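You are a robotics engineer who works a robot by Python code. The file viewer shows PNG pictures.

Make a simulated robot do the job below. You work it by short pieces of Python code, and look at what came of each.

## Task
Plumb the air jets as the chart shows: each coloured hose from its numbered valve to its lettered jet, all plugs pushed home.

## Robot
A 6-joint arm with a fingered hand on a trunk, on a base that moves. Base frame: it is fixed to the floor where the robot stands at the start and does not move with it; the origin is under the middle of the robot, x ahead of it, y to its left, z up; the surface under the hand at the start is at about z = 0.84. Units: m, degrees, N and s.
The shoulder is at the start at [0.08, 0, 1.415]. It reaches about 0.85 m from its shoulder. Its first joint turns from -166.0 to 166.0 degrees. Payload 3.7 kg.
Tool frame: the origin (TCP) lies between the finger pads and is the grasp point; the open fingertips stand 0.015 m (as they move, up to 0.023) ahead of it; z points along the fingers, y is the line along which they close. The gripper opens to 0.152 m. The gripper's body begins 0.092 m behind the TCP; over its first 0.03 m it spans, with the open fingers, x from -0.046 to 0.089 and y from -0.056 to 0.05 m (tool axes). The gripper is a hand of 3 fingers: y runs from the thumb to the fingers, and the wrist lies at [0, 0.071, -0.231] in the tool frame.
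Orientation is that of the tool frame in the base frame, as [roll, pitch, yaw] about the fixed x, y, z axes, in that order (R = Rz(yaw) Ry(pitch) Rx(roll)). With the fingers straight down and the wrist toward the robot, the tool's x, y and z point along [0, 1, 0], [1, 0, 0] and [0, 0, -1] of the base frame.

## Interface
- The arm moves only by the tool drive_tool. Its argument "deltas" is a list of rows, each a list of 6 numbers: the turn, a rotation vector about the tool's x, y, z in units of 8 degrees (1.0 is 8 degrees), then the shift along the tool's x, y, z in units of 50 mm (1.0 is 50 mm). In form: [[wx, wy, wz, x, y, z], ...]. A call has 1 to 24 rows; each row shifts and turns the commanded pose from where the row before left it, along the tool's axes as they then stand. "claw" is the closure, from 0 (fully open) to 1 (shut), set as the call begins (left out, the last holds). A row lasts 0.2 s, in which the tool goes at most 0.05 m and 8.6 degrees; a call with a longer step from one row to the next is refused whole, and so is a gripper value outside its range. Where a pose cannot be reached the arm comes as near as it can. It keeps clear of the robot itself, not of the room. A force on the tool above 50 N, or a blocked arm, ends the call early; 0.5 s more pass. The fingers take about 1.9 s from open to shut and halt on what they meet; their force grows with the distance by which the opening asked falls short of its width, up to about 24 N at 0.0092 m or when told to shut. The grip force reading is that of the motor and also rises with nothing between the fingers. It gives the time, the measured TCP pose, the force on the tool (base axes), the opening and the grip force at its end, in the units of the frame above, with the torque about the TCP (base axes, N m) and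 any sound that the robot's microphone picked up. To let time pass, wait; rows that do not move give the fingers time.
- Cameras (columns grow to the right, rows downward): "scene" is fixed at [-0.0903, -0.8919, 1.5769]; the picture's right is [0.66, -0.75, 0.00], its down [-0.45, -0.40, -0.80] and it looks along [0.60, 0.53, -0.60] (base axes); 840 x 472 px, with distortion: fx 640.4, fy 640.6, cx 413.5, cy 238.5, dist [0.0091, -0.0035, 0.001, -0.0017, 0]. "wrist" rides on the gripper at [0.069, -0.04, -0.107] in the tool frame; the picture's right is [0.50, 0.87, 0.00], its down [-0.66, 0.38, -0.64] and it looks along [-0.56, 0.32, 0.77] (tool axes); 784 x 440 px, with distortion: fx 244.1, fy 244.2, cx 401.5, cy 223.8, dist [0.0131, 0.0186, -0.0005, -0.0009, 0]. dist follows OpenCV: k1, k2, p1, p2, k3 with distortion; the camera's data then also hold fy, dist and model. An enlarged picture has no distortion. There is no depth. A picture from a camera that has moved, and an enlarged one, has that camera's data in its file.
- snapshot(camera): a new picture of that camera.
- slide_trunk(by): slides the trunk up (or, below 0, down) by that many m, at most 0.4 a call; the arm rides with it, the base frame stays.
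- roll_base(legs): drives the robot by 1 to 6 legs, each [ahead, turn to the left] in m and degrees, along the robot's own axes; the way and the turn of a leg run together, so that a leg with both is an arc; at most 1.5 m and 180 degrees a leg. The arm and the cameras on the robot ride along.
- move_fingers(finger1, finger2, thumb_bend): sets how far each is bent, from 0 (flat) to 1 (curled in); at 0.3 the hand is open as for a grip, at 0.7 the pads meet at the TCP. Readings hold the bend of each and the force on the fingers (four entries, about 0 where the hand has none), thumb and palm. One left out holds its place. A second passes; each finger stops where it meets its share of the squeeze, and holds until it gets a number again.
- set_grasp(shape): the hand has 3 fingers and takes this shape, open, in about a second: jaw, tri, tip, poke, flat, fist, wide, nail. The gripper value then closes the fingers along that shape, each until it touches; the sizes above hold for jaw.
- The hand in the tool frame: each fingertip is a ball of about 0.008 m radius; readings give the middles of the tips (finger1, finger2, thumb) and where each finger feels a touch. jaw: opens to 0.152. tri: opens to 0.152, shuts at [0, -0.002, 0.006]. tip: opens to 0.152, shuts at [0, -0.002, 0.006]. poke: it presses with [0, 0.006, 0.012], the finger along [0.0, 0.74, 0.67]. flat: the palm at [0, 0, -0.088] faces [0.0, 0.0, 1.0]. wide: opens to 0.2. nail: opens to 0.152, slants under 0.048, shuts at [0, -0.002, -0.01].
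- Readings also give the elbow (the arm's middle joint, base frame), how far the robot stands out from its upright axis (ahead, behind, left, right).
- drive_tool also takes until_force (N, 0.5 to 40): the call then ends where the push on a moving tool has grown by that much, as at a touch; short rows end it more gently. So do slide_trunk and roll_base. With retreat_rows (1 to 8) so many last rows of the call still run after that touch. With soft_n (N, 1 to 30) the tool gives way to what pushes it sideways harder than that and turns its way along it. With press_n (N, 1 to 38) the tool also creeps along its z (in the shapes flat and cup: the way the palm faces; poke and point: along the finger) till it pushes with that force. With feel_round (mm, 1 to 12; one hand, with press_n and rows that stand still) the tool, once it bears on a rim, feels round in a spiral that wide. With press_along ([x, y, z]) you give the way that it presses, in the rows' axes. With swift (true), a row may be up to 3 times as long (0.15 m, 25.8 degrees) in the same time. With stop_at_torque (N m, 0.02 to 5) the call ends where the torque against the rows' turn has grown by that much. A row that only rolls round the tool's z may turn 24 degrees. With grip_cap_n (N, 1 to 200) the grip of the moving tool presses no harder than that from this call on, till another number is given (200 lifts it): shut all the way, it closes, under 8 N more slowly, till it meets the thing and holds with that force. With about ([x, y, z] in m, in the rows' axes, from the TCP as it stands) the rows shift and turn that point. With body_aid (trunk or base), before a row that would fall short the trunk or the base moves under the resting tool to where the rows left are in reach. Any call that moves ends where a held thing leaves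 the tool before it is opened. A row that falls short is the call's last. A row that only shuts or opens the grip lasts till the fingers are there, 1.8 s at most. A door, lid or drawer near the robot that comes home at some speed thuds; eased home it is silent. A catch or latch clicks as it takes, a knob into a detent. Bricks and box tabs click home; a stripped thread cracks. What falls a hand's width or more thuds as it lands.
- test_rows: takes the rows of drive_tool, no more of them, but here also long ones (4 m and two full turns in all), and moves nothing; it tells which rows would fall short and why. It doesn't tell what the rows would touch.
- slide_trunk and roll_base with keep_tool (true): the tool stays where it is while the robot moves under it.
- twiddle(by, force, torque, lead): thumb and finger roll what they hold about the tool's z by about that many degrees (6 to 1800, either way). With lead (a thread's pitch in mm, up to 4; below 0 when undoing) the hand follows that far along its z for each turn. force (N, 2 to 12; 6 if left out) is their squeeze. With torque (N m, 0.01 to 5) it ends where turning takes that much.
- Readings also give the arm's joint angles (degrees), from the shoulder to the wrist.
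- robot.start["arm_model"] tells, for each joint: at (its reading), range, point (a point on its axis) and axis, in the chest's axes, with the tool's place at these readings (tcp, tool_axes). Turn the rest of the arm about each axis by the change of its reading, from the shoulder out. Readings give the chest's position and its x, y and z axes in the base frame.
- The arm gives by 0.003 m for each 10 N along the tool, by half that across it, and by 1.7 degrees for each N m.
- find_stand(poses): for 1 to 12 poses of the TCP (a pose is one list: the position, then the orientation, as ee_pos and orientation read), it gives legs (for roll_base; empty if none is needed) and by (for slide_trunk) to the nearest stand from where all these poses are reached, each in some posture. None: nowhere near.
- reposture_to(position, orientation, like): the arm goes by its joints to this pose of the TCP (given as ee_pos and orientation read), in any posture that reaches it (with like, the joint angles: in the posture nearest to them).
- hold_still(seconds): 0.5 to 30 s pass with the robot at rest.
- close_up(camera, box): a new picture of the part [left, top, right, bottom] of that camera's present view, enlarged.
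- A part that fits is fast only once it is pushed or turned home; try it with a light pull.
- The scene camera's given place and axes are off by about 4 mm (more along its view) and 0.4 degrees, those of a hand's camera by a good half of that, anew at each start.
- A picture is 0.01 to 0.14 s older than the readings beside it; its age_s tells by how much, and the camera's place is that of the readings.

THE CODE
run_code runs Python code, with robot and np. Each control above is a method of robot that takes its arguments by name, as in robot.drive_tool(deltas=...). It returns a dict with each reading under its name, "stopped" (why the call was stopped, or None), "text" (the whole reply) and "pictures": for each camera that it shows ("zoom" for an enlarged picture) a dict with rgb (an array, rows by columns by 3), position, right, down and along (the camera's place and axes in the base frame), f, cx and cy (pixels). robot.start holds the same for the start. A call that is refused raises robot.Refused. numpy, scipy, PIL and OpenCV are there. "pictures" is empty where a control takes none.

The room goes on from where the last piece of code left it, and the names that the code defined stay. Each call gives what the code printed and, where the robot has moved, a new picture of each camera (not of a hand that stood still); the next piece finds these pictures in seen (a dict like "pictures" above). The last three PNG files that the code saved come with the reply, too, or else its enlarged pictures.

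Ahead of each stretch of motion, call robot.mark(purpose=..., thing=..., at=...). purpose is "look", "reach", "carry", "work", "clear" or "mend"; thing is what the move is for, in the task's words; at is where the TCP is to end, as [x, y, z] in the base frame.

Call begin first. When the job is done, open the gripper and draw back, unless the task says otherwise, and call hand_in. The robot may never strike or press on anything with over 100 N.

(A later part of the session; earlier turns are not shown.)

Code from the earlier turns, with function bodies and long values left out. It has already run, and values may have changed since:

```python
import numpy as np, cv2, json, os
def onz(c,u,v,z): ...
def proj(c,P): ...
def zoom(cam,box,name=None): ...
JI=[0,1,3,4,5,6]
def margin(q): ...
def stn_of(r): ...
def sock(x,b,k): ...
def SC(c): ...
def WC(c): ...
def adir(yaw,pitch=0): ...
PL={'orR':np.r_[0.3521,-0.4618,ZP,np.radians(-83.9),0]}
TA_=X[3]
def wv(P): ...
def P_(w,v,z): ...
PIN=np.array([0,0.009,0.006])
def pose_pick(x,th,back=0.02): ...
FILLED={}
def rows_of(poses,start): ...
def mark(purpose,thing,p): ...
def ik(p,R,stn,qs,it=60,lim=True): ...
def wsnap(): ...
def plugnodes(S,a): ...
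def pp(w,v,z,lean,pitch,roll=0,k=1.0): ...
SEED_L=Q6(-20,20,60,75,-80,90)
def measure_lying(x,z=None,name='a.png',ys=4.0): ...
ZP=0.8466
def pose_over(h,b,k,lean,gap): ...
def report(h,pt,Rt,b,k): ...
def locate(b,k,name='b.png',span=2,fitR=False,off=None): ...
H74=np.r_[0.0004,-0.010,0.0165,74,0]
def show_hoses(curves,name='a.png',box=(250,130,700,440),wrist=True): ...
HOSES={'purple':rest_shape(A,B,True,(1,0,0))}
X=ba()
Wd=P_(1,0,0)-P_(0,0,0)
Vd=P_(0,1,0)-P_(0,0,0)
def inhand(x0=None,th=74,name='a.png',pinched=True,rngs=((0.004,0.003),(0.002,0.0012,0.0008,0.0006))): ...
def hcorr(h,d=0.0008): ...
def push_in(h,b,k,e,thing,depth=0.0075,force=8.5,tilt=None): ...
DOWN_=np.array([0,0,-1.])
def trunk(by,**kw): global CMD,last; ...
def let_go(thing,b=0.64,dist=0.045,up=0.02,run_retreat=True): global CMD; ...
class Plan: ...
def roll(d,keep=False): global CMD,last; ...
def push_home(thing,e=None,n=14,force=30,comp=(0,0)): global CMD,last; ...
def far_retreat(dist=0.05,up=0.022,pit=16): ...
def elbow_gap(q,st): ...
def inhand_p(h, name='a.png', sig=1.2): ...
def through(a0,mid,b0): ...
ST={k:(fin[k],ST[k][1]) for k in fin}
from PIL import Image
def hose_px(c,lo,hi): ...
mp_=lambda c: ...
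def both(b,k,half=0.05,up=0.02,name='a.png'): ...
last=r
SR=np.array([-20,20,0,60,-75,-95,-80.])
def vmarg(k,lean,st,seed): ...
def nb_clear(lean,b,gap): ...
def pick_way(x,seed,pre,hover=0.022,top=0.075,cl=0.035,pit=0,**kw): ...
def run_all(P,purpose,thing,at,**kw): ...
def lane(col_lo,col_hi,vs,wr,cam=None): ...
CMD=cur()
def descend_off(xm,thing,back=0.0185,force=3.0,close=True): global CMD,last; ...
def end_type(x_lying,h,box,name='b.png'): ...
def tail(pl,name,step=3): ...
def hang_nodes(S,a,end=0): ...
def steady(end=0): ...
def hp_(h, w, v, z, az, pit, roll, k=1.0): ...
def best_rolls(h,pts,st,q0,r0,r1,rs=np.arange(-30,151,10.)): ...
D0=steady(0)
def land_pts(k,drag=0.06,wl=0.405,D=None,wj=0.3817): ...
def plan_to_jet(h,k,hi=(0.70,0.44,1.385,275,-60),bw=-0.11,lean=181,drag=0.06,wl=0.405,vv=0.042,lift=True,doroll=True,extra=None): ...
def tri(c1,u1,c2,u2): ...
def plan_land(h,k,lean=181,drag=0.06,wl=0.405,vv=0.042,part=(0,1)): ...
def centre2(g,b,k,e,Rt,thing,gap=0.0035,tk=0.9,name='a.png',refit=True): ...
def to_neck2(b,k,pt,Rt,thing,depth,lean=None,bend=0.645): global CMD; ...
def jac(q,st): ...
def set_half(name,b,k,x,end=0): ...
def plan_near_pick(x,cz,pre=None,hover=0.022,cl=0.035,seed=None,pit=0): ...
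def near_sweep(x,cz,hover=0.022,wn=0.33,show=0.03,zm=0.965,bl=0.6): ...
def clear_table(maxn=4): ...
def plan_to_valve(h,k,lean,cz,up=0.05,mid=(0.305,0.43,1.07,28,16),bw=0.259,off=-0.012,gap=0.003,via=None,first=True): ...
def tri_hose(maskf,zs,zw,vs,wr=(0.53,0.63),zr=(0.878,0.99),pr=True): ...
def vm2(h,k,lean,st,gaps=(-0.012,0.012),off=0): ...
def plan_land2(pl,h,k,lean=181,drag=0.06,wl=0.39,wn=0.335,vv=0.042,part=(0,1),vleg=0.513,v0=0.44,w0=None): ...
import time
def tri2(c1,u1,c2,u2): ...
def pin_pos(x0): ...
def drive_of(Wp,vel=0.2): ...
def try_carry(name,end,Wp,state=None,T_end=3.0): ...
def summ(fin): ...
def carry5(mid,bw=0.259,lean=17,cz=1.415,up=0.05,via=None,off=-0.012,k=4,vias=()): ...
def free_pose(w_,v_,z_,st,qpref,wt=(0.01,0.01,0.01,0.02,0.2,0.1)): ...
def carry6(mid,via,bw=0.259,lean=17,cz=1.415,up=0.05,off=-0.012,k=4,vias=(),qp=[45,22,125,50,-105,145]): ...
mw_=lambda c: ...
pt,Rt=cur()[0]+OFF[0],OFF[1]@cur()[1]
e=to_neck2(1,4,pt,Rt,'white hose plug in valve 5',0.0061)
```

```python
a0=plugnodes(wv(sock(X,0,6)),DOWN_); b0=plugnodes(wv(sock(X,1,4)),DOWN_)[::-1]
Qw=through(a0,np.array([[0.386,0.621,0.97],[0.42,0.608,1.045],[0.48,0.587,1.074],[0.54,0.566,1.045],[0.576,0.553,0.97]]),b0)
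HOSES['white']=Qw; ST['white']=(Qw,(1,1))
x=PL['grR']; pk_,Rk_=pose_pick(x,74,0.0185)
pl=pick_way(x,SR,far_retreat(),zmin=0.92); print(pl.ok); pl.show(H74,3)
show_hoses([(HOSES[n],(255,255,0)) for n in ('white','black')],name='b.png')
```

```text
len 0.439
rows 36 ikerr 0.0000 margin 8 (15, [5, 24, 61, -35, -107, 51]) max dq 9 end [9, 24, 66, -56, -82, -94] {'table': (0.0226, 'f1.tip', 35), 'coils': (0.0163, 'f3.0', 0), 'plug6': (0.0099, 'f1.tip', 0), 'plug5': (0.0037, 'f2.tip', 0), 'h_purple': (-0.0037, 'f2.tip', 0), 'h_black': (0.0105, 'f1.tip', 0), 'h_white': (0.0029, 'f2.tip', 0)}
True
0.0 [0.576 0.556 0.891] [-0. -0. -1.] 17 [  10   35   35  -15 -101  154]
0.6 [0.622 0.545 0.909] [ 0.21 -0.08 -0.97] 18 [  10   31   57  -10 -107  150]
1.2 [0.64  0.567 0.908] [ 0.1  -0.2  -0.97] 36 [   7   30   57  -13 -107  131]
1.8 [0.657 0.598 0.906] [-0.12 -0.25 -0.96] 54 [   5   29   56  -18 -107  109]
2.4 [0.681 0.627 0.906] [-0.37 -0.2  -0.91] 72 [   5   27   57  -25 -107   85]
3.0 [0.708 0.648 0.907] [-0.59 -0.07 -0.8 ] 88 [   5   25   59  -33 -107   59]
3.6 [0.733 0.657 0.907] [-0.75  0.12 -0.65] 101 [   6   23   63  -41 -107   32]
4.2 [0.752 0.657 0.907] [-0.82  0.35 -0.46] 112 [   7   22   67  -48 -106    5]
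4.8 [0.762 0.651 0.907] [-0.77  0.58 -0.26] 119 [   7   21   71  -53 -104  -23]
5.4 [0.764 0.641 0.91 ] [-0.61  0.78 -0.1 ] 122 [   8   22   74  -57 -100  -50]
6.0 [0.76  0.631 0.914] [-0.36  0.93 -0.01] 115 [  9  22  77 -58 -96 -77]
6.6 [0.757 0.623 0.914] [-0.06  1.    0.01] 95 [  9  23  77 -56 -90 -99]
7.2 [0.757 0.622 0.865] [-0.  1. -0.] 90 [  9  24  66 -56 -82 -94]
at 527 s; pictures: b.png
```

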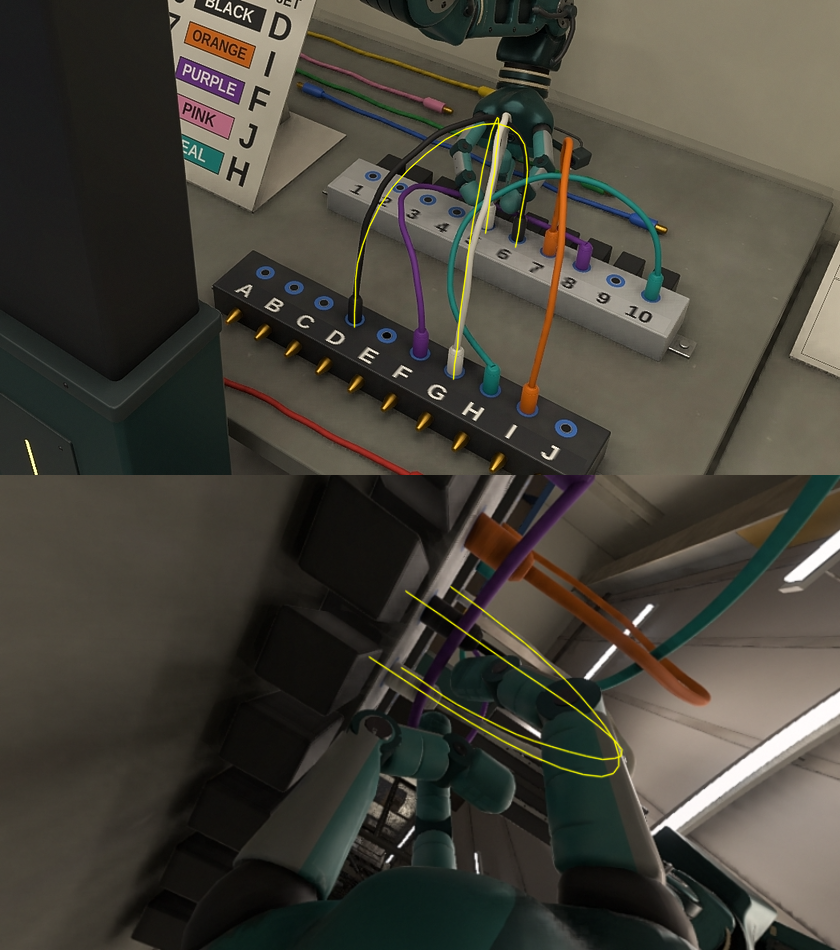

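```python
run_all(pl.steps[0][1],'reach','green hose plug',pk_)
xm=measure_lying(x)
```

```text
err mm [ 2.1  0.6 -1.4] deg [-0.11  0.09  0.36]
stopped: None | time_s 535.6 | ee_pos [0.8178, -0.5265, 0.8769] | force [-0.6, 0.4, 0.1] | wrist_torque [-0.02, 0.01, 0.02] | bend [0.64, 0.64, 1.0] | finger forces [0.0, 0.1, 0.0, 0.0, 0.1, 0.0] | joint angles [8.5, 24.0, 0.0, 64.5, -55.8, -81.8, -93.9] | chest position [0.2939, -0.3803, 1.4182]
   extra: {"joints allow a turn about the tool's z of": [280.0, -60.0]}
plug [0.7553 0.6201 0.8465] yaw -89.8 shift mm [-1.8 -0.7  0.4] [95] 0.063
at 536 s; pictures: scene, wrist, a.png
```

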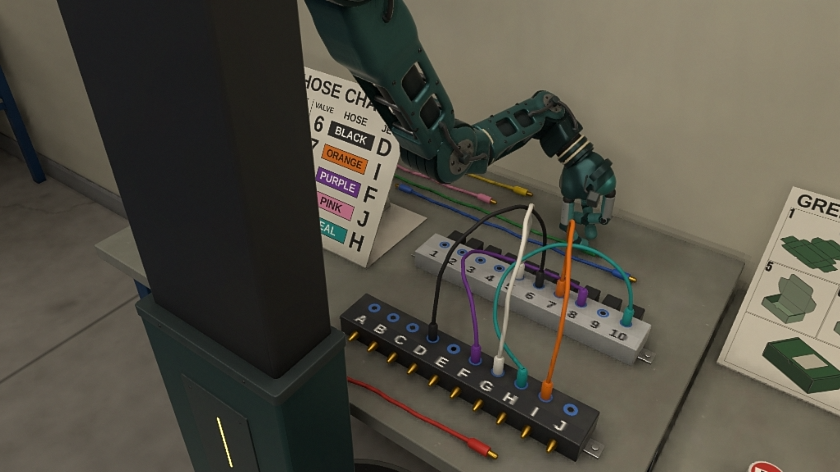

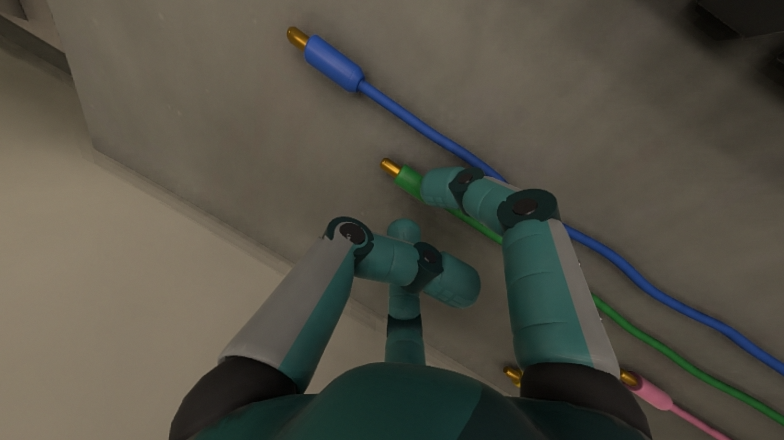

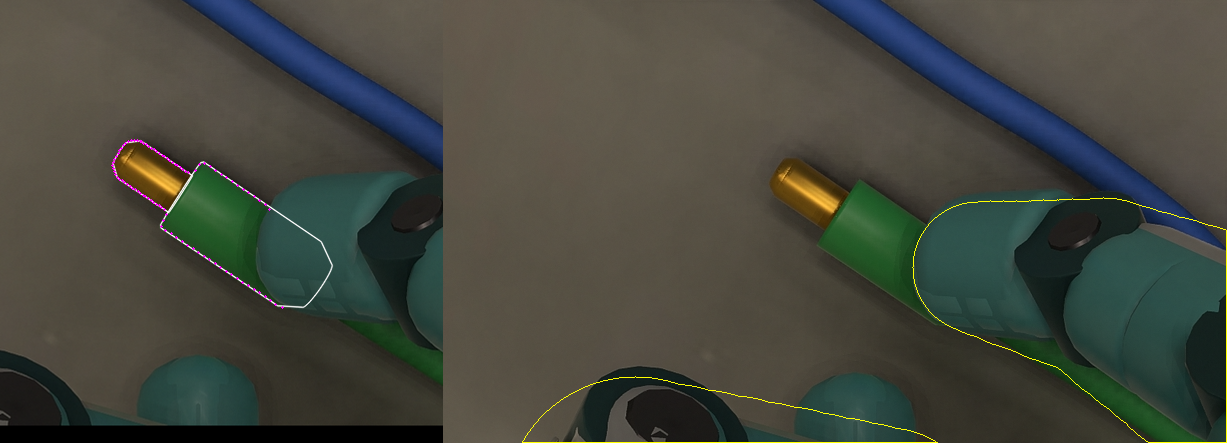

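```python
cw=WC(wsnap()); m=hose_px(cw,(105,120,40),(125,255,255)); ys,xs=np.nonzero(m); B=np.array([wv(onz(cw,u,v,0.8424)) for u,v in zip(xs[::3],ys[::3])])
for v_ in (0.58,0.59,0.60,0.61,0.62): s=np.abs(B[:,1]-v_)<0.003; print(v_,np.round(np.median(B[s,0]),4) if s.any() else None)
descend_off(xm,'green hose plug')
h=inhand(H74)
```

```text
0.58 0.723
0.59 0.7235
0.6 0.7237
0.61 0.7244
0.62 0.7249
delta mm [ -3.6   2.5 -20.1]
  err mm [1.1 1.7 2.9] deg [-0.01  0.1   0.26]
stopped: None | time_s 538.6 | ee_pos [0.8134, -0.5282, 0.8587] | force [-0.1, -0.5, 0.5] | wrist_torque [0.0, -0.06, -0.02] | bend [0.64, 0.63, 1.0] | finger forces [0.0, 0.6, 0.0, 0.0, 0.0, 0.0] | joint angles [8.7, 23.8, 0.0, 60.9, -56.3, -79.5, -90.8] | chest position [0.294, -0.3804, 1.4182]
   extra: {'touch': [None, [-0.0151, 0.0132, 0.0166], None], "joints allow a turn about the tool's z of": [70.0, -60.0], 'a touch in row 9; it went on from row 11': ''}
  err mm [ 0.1  0.  -0.8] deg [0. 0. 0.]
stopped: None | time_s 539.3 | ee_pos [0.8135, -0.5282, 0.8586] | force [0.1, -0.3, 0.0] | wrist_torque [0.01, 0.02, 0.02] | bend [0.64, 0.64, 1.0] | finger forces [0.0, 0.0, 0.0, 0.0, 0.0, 0.0] | joint angles [8.7, 23.9, 0.0, 60.8, -56.3, -79.5, -90.8] | chest position [0.294, -0.3803, 1.4182]
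   extra: {"joints allow a turn about the tool's z of": [70.0, -60.0]}
  above pick height mm 1.8 lateral [ 0.7 -1.1]
stopped: None | time_s 540.1 | ee_pos [0.8136, -0.5282, 0.8585] | force [0.2, 0.5, -0.1] | bend [0.69, 0.69, 1.0] | finger forces [10.1, 10.0, 0.0, 0.0, 0.0, 0.0] | fingertips [[0.0107, 0.006, 0.0031], [-0.0118, 0.0057, 0.003], [0.0001, 0.0302, -0.0401]]
   extra: {'mean force': [0.08, 0.23, 0.02], 'touch': [[0.0056, 0.0079, 0.0092], [-0.0062, 0.008, 0.009], None]}
in hand: shoulder [ 0.0002 -0.0103  0.0148] theta 73.2 skew -1.0 pinch back 0.0210 x 0.0006 out 0.0028 [94] med 0.087 tipmid -0.0006
at 540 s; pictures: scene, wrist, a.png
```

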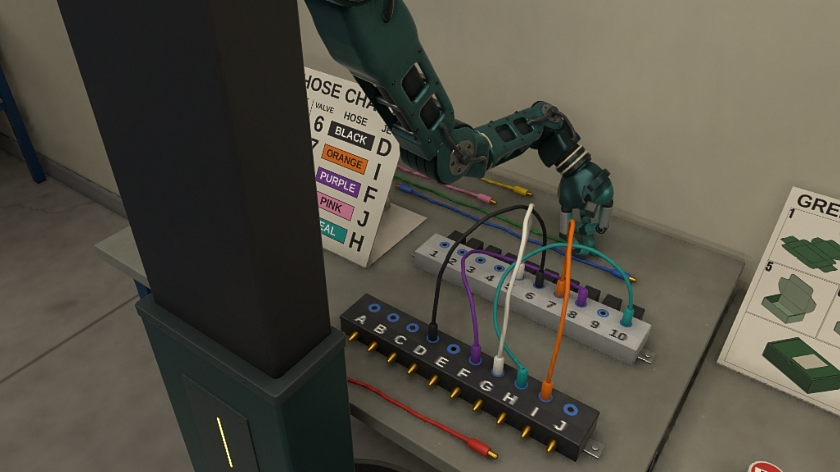

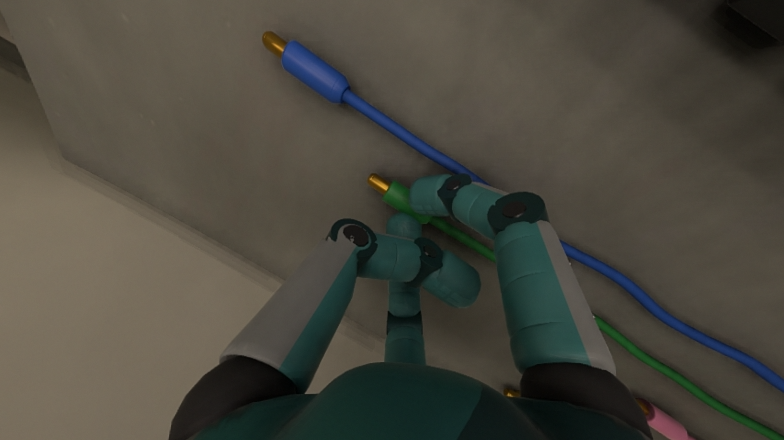

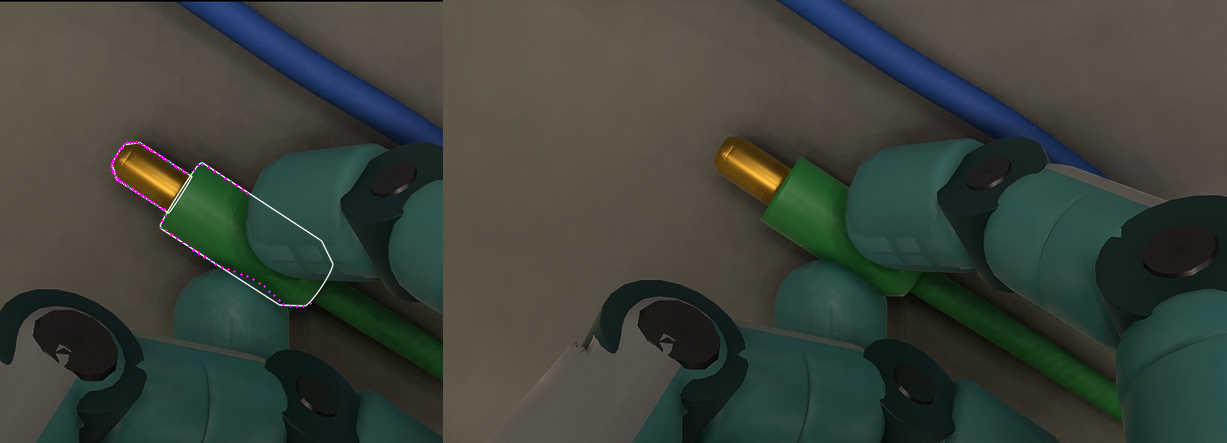

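```python
mark('carry','green hose plug to jet B',sock(X,0,1)+[0,0,0.03])
trunk(1.465-stn_of(last)[3]); stn=stn_of(last)
out=end_type(xm,h,(400,150,640,290))
for bw in (-0.122,-0.145):
    pl=Plan([.69,.69,1]); p,R=CMD; c=wv(p+R@PIN)
    pl.arm([pp(c[0]+0.005,c[1]-0.01,1.12,272,-22),pp(0.755,0.45,1.385,275,-60)],v=0.042,w=8); pl.roll(bw)
    plan_land2(pl,h,1,wl=0.402,wn=0.385,vleg=0.45,v0=0.45,w0=0.375)
    print(bw,pl.ok,min(elbow_gap(f_[3],f_[4]) for f_ in pl.fr))
    for cz in (1.44,1.412,1.38):
        xx=np.r_[P_(0.39,0.04,ZP),TA_+np.radians(90),0]; pk2,Rk2=pose_pick(xx,74,0.0185); s_=list(pl.st); s_[3]=cz; q,e_=ik(pk2,Rk2,tuple(s_),SEED_L,lim=False); print(cz,round(margin(q)),np.round(q[JI]),round(e_,4))
```

```text
stopped: None | time_s 541.3 | ee_pos [0.8136, -0.5282, 0.9058] | force [0.0, 0.6, 0.9] | joint angles [8.7, 23.8, 0.0, 60.9, -56.3, -79.5, -90.8] | chest position [0.2938, -0.3807, 1.4651]
   extra: {'touch': [[0.0054, 0.008, 0.0095], [-0.0059, 0.008, 0.0101], None]}
rows 14 ikerr 0.0000 margin 18 (7, [-10, 27, 98, -92, -97, -125]) max dq 7 end [-27, 39, 97, -123, -86, -139] {}
ride {} 
rows 16 ikerr 0.0000 margin 2 (15, [-65, 48, 58, -114, -113, -35]) max dq 10 end [-65, 48, 58, -114, -113, -35] {}
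rows 20 ikerr 0.0000 margin 2 (0, [-64, 46, 59, -114, -113, -32]) max dq 11 end [10, -12, 94, 9, -49, -14] {}
[[  0.402   0.063   1.345 270.    -18.   ]
 [  0.402   0.087   1.31  270.    -14.   ]
 [  0.402   0.147   1.285 270.    -10.   ]
 [  0.402   0.21    1.25  270.     -2.   ]
 [  0.402   0.26    1.2   270.     13.   ]
 [  0.394   0.316   1.15  270.     30.   ]
 [  0.388   0.355   1.1   270.     46.   ]
 [  0.385   0.384   1.05  270.     61.   ]
 [  0.385   0.406   1.    270.     74.   ]
 [  0.387   0.422   0.95  270.     85.   ]]
-0.122 True 0.09384012847855351
1.44 12 [-28.  51.  14.  73. -50.  68.] 0.1303
1.412 28 [-28.  41.  30.  61. -57.  88.] 0.0
1.38 44 [-28.  37.  46.  55. -63. 100.] 0.0
rows 14 ikerr 0.0000 margin 18 (7, [-10, 27, 98, -92, -97, -125]) max dq 7 end [-27, 39, 97, -123, -86, -139] {}
ride {} 
rows 16 ikerr 0.0000 margin 3 (15, [-63, 50, 53, -112, -112, -31]) max dq 10 end [-63, 50, 53, -112, -112, -31] {}
rows 20 ikerr 0.0000 margin 3 (0, [-62, 48, 54, -112, -112, -28]) max dq 10 end [9, -8, 90, 8, -49, -13] {}
[[  0.402   0.063   1.345 270.    -18.   ]
 [  0.402   0.087   1.31  270.    -14.   ]
 [  0.402   0.147   1.285 270.    -10.   ]
 [  0.402   0.21    1.25  270.     -2.   ]
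 [  0.402   0.26    1.2   270.     13.   ]
 [  0.394   0.316   1.15  270.     30.   ]
 [  0.388   0.355   1.1   270.     46.   ]
 [  0.385   0.384   1.05  270.     61.   ]
 [  0.385   0.406   1.    270.     74.   ]
 [  0.387   0.422   0.95  270.     85.   ]]
-0.145 True 0.11663659256936441
1.44 12 [-27.  60.  14.  79. -47.  57.] 0.1603
1.412 15 [-26.  48.  17.  65. -55.  81.] 0.1161
1.38 29 [-27.  44.  31.  59. -60.  92.] 0.0
at 541 s; pictures: scene, wrist, b.png
```

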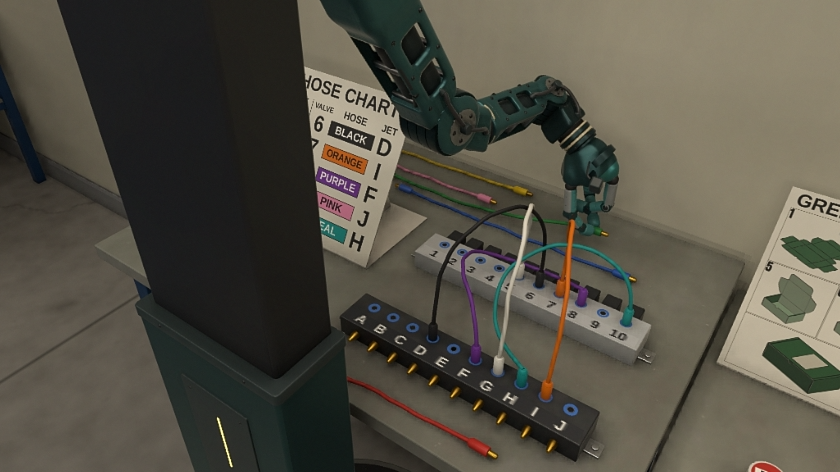

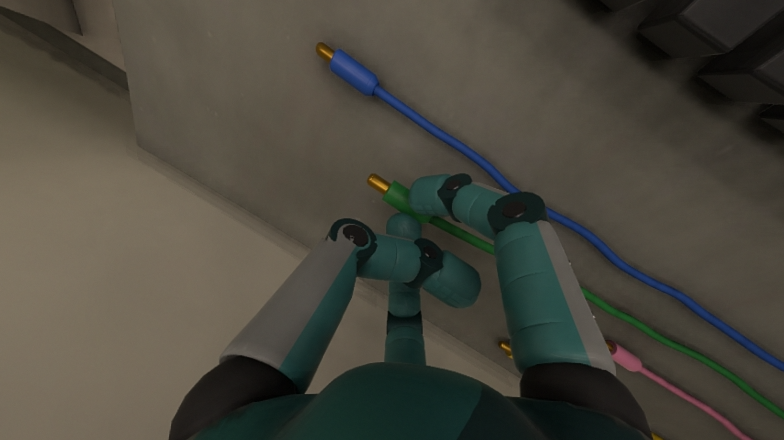

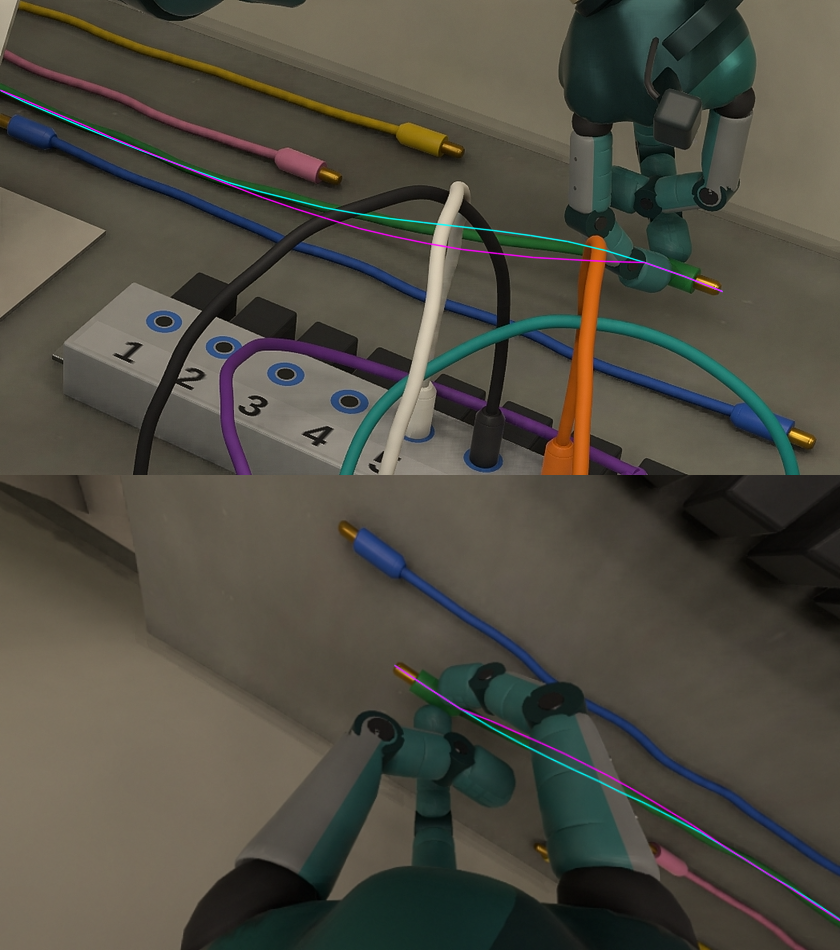

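```python
s_=list(stn); 
def stand_at(bw,cz):
    s=list(stn); c=np.array([s[0],s[1],0]); d=np.array([np.cos(np.radians(s[2])),np.sin(np.radians(s[2])),0]); c=c+d*(bw-wv(c)[0])/(d@Wd); return (c[0],c[1],s[2],cz)
for bw in (-0.11,-0.125):
  s_=stand_at(bw,1.465)
  for v_ in (0.063,0.026):
    for az in (270,278,286):
        o=[]
        for rl in (80,90,100):
            p,R,_=hp_(h,0.402+0.1*np.sin(np.radians(az-270)),v_,1.345,az,-18,rl); q,e_=ik(p,R,s_,np.array([-65,48,0,58,-114,-113,-35.]),lim=False); o.append((round(margin(q)),np.round(q[JI]).astype(int).tolist()) if e_<1e-3 else None)
        print(bw,v_,az,o)
```

```text
-0.11 0.063 270 [(-1, [-66, 51, 59, -112, -116, -46]), (1, [-66, 47, 60, -115, -114, -37]), (3, [-65, 44, 59, -118, -112, -25])]
-0.11 0.063 278 [(9, [-65, 45, 72, -110, -106, -50]), (12, [-65, 41, 72, -113, -103, -39]), (13, [-64, 38, 70, -116, -102, -26])]
-0.11 0.063 286 [(18, [-64, 40, 83, -106, -97, -52]), (22, [-63, 36, 82, -109, -93, -40]), (24, [-62, 33, 80, -113, -91, -27])]
-0.11 0.026 270 [(-6, [-68, 61, 38, -107, -121, -35]), (-4, [-67, 56, 40, -111, -119, -27]), (-3, [-67, 53, 39, -115, -118, -16])]
-0.11 0.026 278 [(5, [-67, 52, 57, -108, -110, -43]), (7, [-67, 48, 58, -112, -108, -33]), (9, [-66, 45, 56, -115, -106, -21])]
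-0.11 0.026 286 [(15, [-66, 45, 71, -106, -100, -47]), (18, [-65, 41, 71, -109, -97, -35]), (20, [-64, 39, 69, -113, -95, -22])]
-0.125 0.063 270 [(0, [-65, 52, 56, -111, -115, -44]), (2, [-64, 48, 57, -114, -113, -34]), (3, [-64, 45, 56, -117, -112, -23])]
-0.125 0.063 278 [(10, [-64, 46, 69, -109, -105, -48]), (12, [-63, 42, 70, -112, -103, -37]), (14, [-62, 39, 68, -115, -101, -25])]
-0.125 0.063 286 [(19, [-62, 41, 80, -105, -96, -51]), (23, [-61, 37, 80, -108, -92, -39]), (25, [-60, 34, 78, -112, -90, -25])]
-0.125 0.026 270 [(-6, [-66, 63, 32, -105, -121, -31]), (-4, [-66, 59, 35, -109, -119, -23]), (-3, [-65, 56, 33, -113, -118, -12])]
-0.125 0.026 278 [(6, [-65, 53, 54, -107, -109, -41]), (8, [-65, 49, 55, -111, -107, -31]), (9, [-64, 47, 53, -114, -106, -19])]
-0.125 0.026 286 [(16, [-64, 47, 68, -105, -99, -45]), (19, [-63, 43, 68, -109, -96, -34]), (21, [-62, 40, 66, -113, -94, -21])]
at 541 s; pictures: none, as the robot has not moved
```

```python
def plan_land3(pl,h,k,lean=181,drag=0.06,wl=0.40,az0=280,vv=0.042,part=(0,1),v0=0.45,w0=0.38):
    ph,Rh=pose_over(h,0,k,lean,0.011); L_=[list(l) for l in land_pts(k,drag,wl)]; rl=[90,95,95,95,95,93,91,90,90,270-lean]; fa=[1,0.9,0.6,0.3,0.1,0,0,0,0,0]
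    for i,l in enumerate(L_):
        da=(az0-270)*fa[i]; l[3]=270+da; l[0]+=min(D0[i],0.14)*np.sin(np.radians(da))*0.8
    if 0 in part: pl.arm([hp_(h,w0,0.5*(v0+L_[0][1]),1.385,276,-40,50),hp_(h,*L_[0],rl[0],k=0.8)],v=vv,w=8,sm=1.0)
    if 1 in part: pl.arm([hp_(h,*L_[i],rl[i],k=(0.6 if i==1 else 0.8 if i==2 else 1.0)) for i in range(1,len(L_))]+[(ph,Rh,0.5)],v=vv,w=8)
    return pl
pl=Plan([.69,.69,1]); p,R=CMD; c=wv(p+R@PIN)
pl.arm([pp(c[0]+0.005,c[1]-0.01,1.12,272,-22),pp(0.755,0.45,1.385,275,-60)],v=0.042,w=8); pl.roll(-0.118)
plan_land3(pl,h,1); print(pl.ok,min(elbow_gap(f_[3],f_[4]) for f_ in pl.fr))
st_=dict(ST); st_['green']=(out[0].copy(),(0,0))
fin=pl.sim(st_,'green',0,h); print(np.round(fin['green'][-3:],3))
```

```text
rows 14 ikerr 0.0000 margin 18 (7, [-10, 27, 98, -92, -97, -125]) max dq 7 end [-27, 39, 97, -123, -86, -139] {}
ride {} 
rows 16 ikerr 0.0000 margin 14 (15, [-64, 40, 74, -112, -101, -39]) max dq 10 end [-64, 40, 74, -112, -101, -39] {}
rows 20 ikerr 0.0000 margin 5 (7, [-53, 13, 102, -88, -110, -11]) max dq 11 end [10, -13, 94, 9, -49, -15] {}
True 0.0860268418831058
  touches: {'teal/orange': (0.0, 16.9), 'purple/white': (0.0, 16.9), 'purple/black': (0.0, 0.0), 'purple/orange': (0.0, 16.9), 'black/white': (0.0, 0.1), 'teal/black': (0.1, 16.9), 'orange/black': (0.2, 16.9), 'orange/white': (0.6, 16.9)} T 15.4 max moment 0.0600
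[[0.395 0.066 0.846]
 [0.396 0.044 0.846]
 [0.396 0.023 0.846]]
at 541 s; pictures: a.png
```

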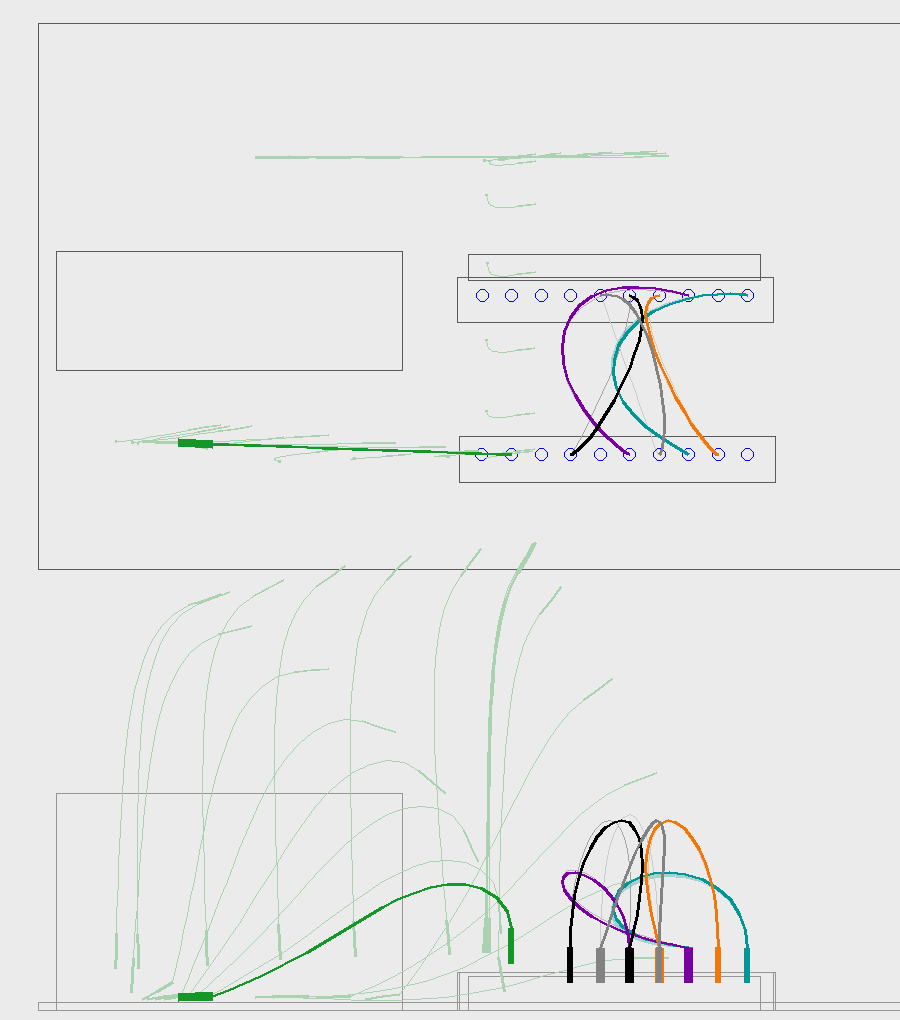

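```python
def plan_land3(pl,h,k,lean=181,drag=0.06,wl=0.40,az0=280,vv=0.042,part=(0,1),v0=0.45,w0=0.38):
    ph,Rh=pose_over(h,0,k,lean,0.011); L_=[list(l) for l in land_pts(k,drag,wl)]; rl=[90,95,95,95,95,93,91,90,90,270-lean]; fa=[1,0.95,0.8,0.65,0.45,0.2,0.05,0,0,0]
    for i,l in enumerate(L_):
        da=(az0-270)*fa[i]; l[3]=270+da; l[0]+=min(D0[i],0.14)*np.sin(np.radians(da))*0.7
    if 0 in part: pl.arm([hp_(h,w0,0.5*(v0+L_[0][1]),1.385,276,-40,50),hp_(h,*L_[0],rl[0],k=0.8)],v=vv,w=8,sm=1.0)
    if 1 in part: pl.arm([hp_(h,*L_[i],rl[i],k=(0.6 if i==1 else 0.8 if i==2 else 1.0)) for i in range(1,len(L_))]+[(ph,Rh,0.5)],v=vv,w=8)
    return pl
run_all(pl.steps[0][1],'carry','green hose plug to jet B',sock(X,0,1)+[0,0,0.03])
z=zoom('scene',(380,60,630,300))
```

```text
err mm [-3.4  0.4  2.2] deg [ 0.31 -0.04  0.2 ]
stopped: None | time_s 544.7 | ee_pos [0.7931, -0.3661, 1.3974] | force [-0.3, 1.1, -0.7] | wrist_torque [-0.02, 0.0, -0.03] | bend [0.69, 0.69, 1.0] | finger forces [10.6, 10.8, 0.0, 0.0, 0.0, 0.1] | joint angles [-27.6, 38.6, 0.0, 97.9, -123.2, -85.4, -140.1] | chest position [0.2937, -0.3806, 1.4651]
   extra: {'touch': [[0.0059, 0.0074, 0.0093], [-0.0059, 0.0081, 0.0086], None], "joints allow a turn about the tool's z of": [50.0, -30.0]}
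at 545 s; pictures: scene, wrist, 1117_zoom.png
```

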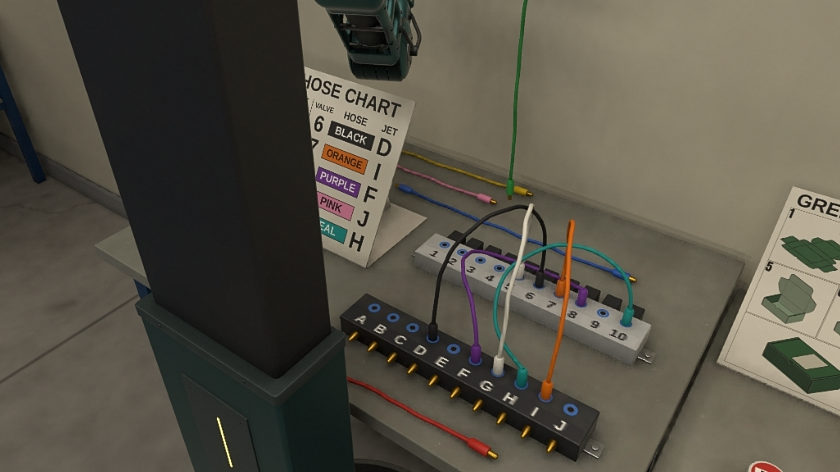

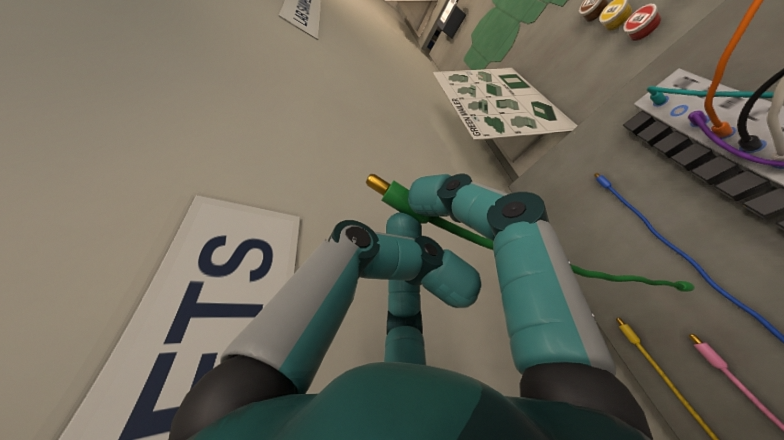

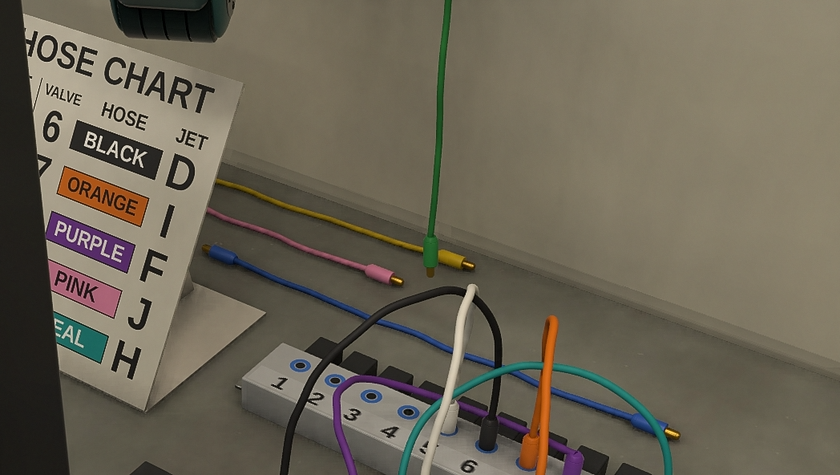

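```python
w0_=wv(np.array([*stn_of(last)[:2],0]))[0]
mark('carry','green hose plug to jet B',sock(X,0,1)+[0,0,0.03])
roll((-0.118-w0_)*0.99); stn=stn_of(last)
pl=Plan([.69,.69,1]); plan_land3(pl,h,1); print(pl.ok,min(elbow_gap(f_[3],f_[4]) for f_ in pl.fr))
if pl.ok: run_all(pl.steps[0][1],'carry','green hose plug to jet B',sock(X,0,1)+[0,0,0.03])
print(robot.test_rows(deltas=rows_of(pl.steps[1][1],CMD))['text'])
```

```text
stopped: None | time_s 547.6 | ee_pos [0.43, -0.403, 1.3985] | force [0.2, -0.4, -0.3] | finger forces [10.6, 10.9, 0.1, 0.0, 0.1, 0.0] | robot x, y, heading [-0.0696, -0.4147, 5.2] | chest position [-0.0681, -0.4145, 1.466]
   extra: {'touch': [[0.0047, 0.0072, 0.0101], [-0.0064, 0.0075, 0.009], None]}
  base w,v [-0.1103  0.4053] heading 5.2
rows 16 ikerr 0.0000 margin 14 (15, [-65, 39, 76, -112, -101, -40]) max dq 10 end [-65, 39, 76, -112, -101, -40] {}
rows 20 ikerr 0.0000 margin 8 (8, [-50, 7, 110, -80, -107, -7]) max dq 11 end [10, -14, 95, 10, -49, -16] {}
True 0.07857693338044866
  err mm [ 1.3 -0.1  0.3] deg [-0.16  0.21 -0.03]
stopped: None | time_s 551.9 | ee_pos [0.4057, -0.0107, 1.3411] | force [0.0, 0.5, -0.6] | wrist_torque [-0.05, 0.02, -0.01] | bend [0.69, 0.69, 1.0] | finger forces [12.0, 11.8, 0.1, 0.0, 0.0, 0.1] | joint angles [-65.0, 39.0, 0.0, 75.9, -112.2, -100.8, -40.1] | chest position [-0.0679, -0.4141, 1.466]
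   extra: {'touch': [[0.0058, 0.0078, 0.0099], [-0.006, 0.0085, 0.0092], None], "joints allow a turn about the tool's z of": [220.0, -110.0]}
every row is in reach
fingertips at the last pose, as now bent (base frame): [[0.418, -0.388, 0.92], [0.421, -0.41, 0.92], [0.386, -0.404, 0.955]]
at 552 s; pictures: scene, wrist
```

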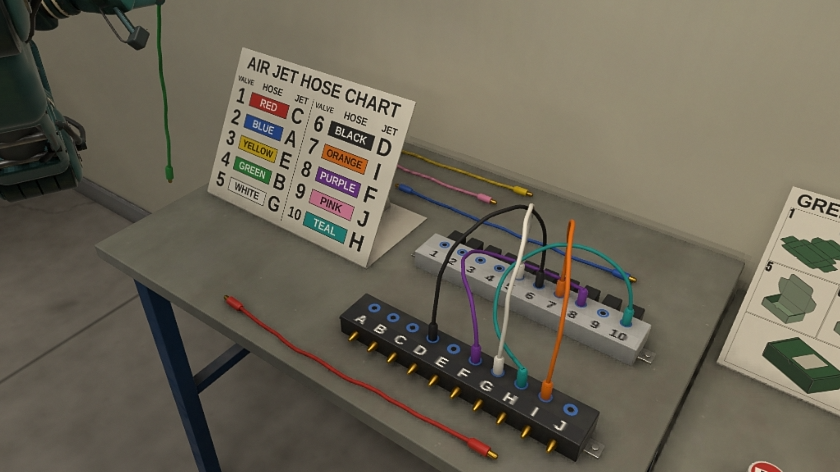

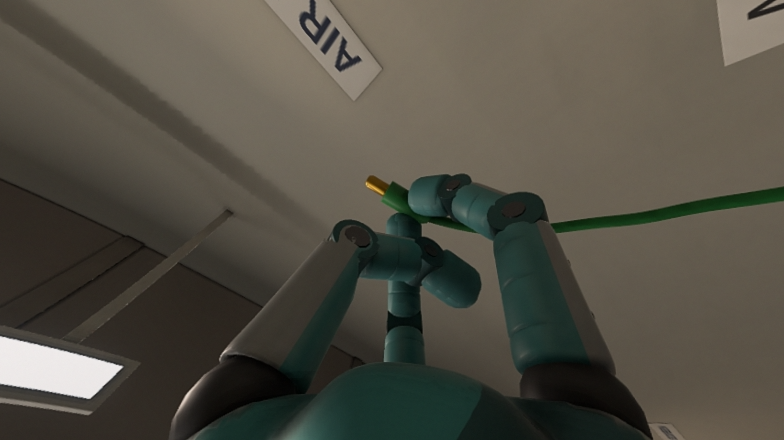

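```python
def remeasure(xg):
    o,cw=pin_pos(xg[:3]); ex=wv(xg[:3]+adir(xg[3])*0.0065)[:2]; o=[b for b in o if b[2]>250]; b=min(o,key=lambda b:np.hypot(*(np.array(b[:2])-ex))); d=np.array(b[:2])-ex; print('pin blob shift mm',np.round(d*1000,1),b[2])
    x2=np.array(xg,float); x2[:3]+=Wd*d[0]+Vd*d[1]; return measure_lying(x2),d
time.sleep(3.6)
z=SC(zoom('scene',(130,110,290,270))); im=z['rgb'].copy()
for v_ in (-0.10,-0.08,-0.06,-0.04,-0.02):
    u=proj(z,np.array([P_(0.40,v_,0.88)]))[0]; cv2.circle(im,tuple(np.round(u).astype(int)),3,(255,0,0),1)
Image.fromarray(im).save('a.png')
```

```text
at 556 s; pictures: a.png
```

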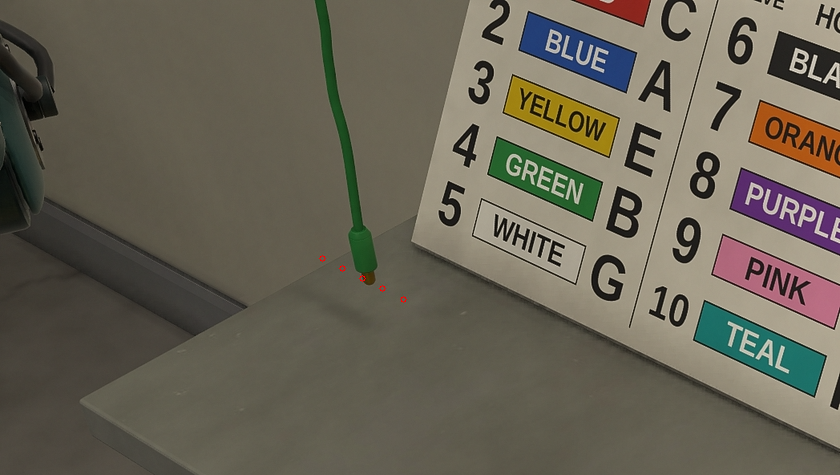

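```python
run_all(pl.steps[1][1],'carry','green hose plug to jet B',sock(X,0,1)+[0,0,0.03])
h=inhand(h); pt,Rt=locate(0,1); g=hcorr(h); e=report(g,pt,Rt,0,1)
```

```text
err mm [ 0.8 -1.1  1.3] deg [-0.   -0.21 -0.19]
stopped: None | time_s 564.6 | ee_pos [0.4146, -0.4007, 0.9171] | force [0.3, -0.7, -0.1] | wrist_torque [-0.02, -0.02, 0.01] | bend [0.69, 0.69, 1.0] | finger forces [13.0, 12.7, 0.0, 0.1, 0.0, 0.1] | joint angles [10.2, -13.9, 0.0, 95.1, 9.4, -48.9, -15.3] | chest position [-0.0677, -0.4145, 1.466]
   extra: {'touch': [[0.0057, 0.0085, 0.0091], [-0.0061, 0.0086, 0.0095], None], "joints allow a turn about the tool's z of": [170.0, -150.0]}
in hand: shoulder [-0.002  -0.0106  0.0151] theta 74.1 skew -6.9 pinch back 0.0214 x 0.0006 out 0.0034 [93] med 0.106 tipmid -0.0006
locate: n [40, 40, 40] med px 0.05 tool - reading mm (w,v,z) [1.3 0.2 0.8] deg [ 0.11  0.15 -0.  ] dR -0.00010
pin tip - socket (w,v,z) mm [ 1.5  4.5 12.8] tilt (w,v) deg [-0.7  5.8]
at 565 s; pictures: scene, wrist, a.png, b.png
```

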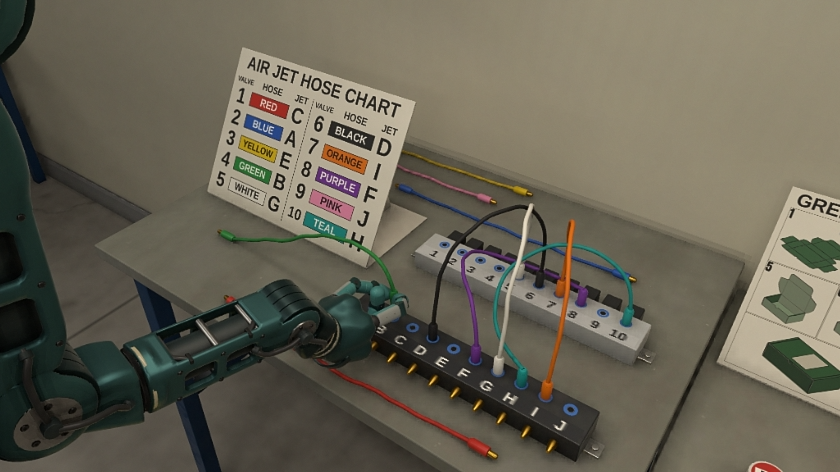

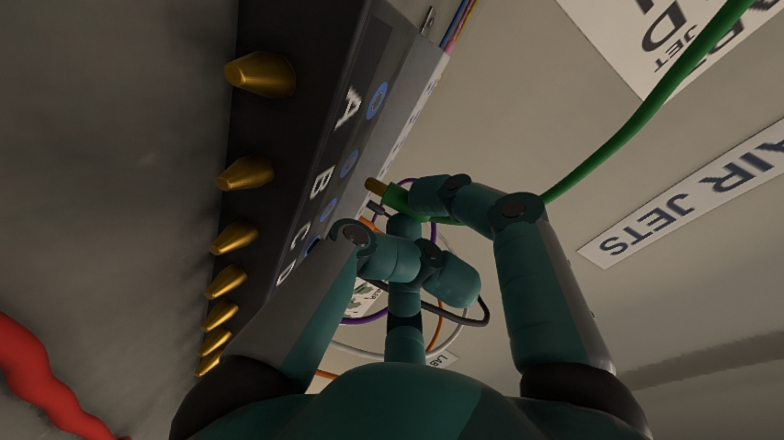

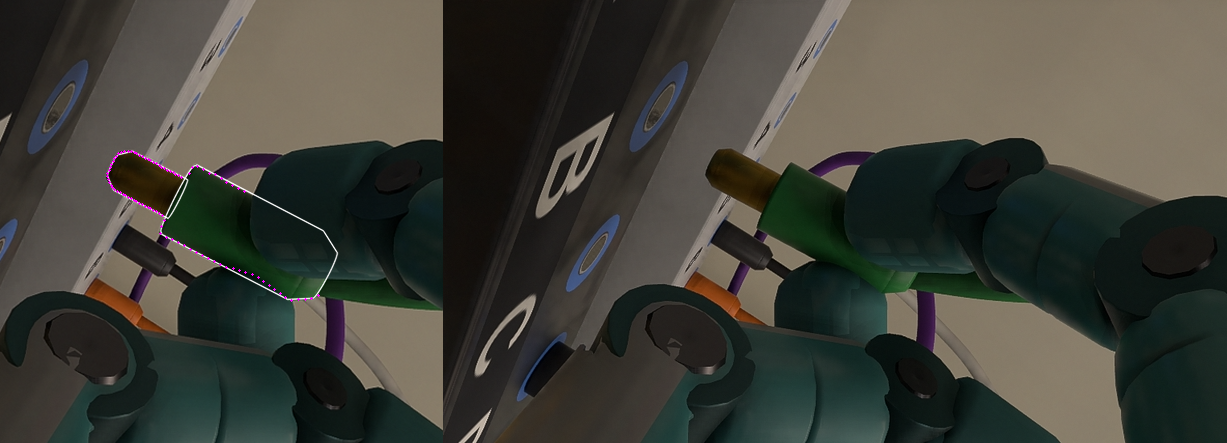

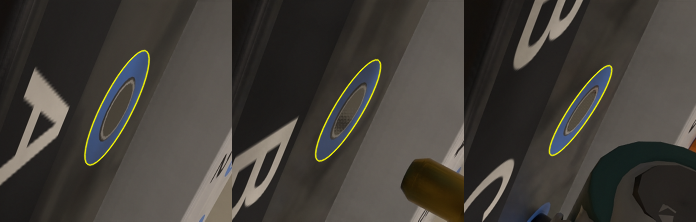

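```python
e,pt,Rt,g=centre2(g,0,1,e,Rt,'green hose plug into jet B',tk=0.85)
if np.hypot(e[0],e[1])<0.002 and e[2]>0.0015:
    r=push_in(g,0,1,e,'green hose plug into jet B',depth=0.0105,force=7.5)
    pt,Rt=locate(0,1); g2=hcorr(inhand_p(hcorr(g,-0.0008))); e=report(g2,pt,Rt,0,1)
```

```text
err mm [ 2.1 -0.9  1.5] deg [ 0.01  0.28 -0.3 ]
stopped: None | time_s 566.6 | ee_pos [0.4139, -0.3985, 0.9079] | force [-0.4, -0.1, -0.5] | wrist_torque [-0.04, 0.01, -0.02] | bend [0.69, 0.69, 1.0] | finger forces [13.5, 12.9, 0.0, 0.0, 0.1, 0.0] | joint angles [12.6, -13.2, 0.0, 91.8, 17.0, -47.9, -20.0] | chest position [-0.0679, -0.4145, 1.466]
   extra: {'touch': [[0.0056, 0.0075, 0.0101], [-0.0059, 0.0077, 0.009], None], "joints allow a turn about the tool's z of": [170.0, -150.0]}
locate: n [40, 40, 14] med px 0.12 tool - reading mm (w,v,z) [ 0.5 -0.2 -0.1] deg [ 0.16 -0.01  0.11] dR -0.00006
in hand: shoulder [-0.0019 -0.0107  0.0147] theta 74.2 skew -7.2 back 0.0214 out 0.0030 [94] med 0.140
pin tip - socket (w,v,z) mm [-0.1 -0.6  2.7] tilt (w,v) deg [-0.5  1. ]
  err mm [ 1.5 -0.5  4.1] deg [-0.12 -0.33 -0.26]
stopped: None | time_s 569.0 | ee_pos [0.4134, -0.3987, 0.8973] | force [-0.4, 0.3, 4.7] | wrist_torque [-0.01, 0.0, 0.0] | bend [0.7, 0.69, 1.0] | finger forces [10.3, 10.2, 0.0, 0.0, 0.0, 0.0] | joint angles [12.6, -12.6, 0.0, 88.3, 17.9, -44.6, -21.3] | chest position [-0.0689, -0.415, 1.4646]
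   extra: {'touch': [[0.0062, 0.008, 0.0075], [-0.0051, 0.0068, 0.0077], None], "joints allow a turn about the tool's z of": [170.0, -150.0]}
  went down mm 10.6 => depth about 7.9
locate: n [40, 9, 9] med px 0.13 tool - reading mm (w,v,z) [ 0.6 -0.2 -0.3] deg [0.15 0.15 0.01] dR -0.00003
in hand: shoulder [-0.0021 -0.0098  0.0147] theta 74.6 skew -8.0 back 0.0205 out 0.0034 [58] med 0.134
pin tip - socket (w,v,z) mm [-0.2  0.2 -7.1] tilt (w,v) deg [-0.5  2. ]
at 569 s; pictures: scene, wrist, b.png, a.png
```

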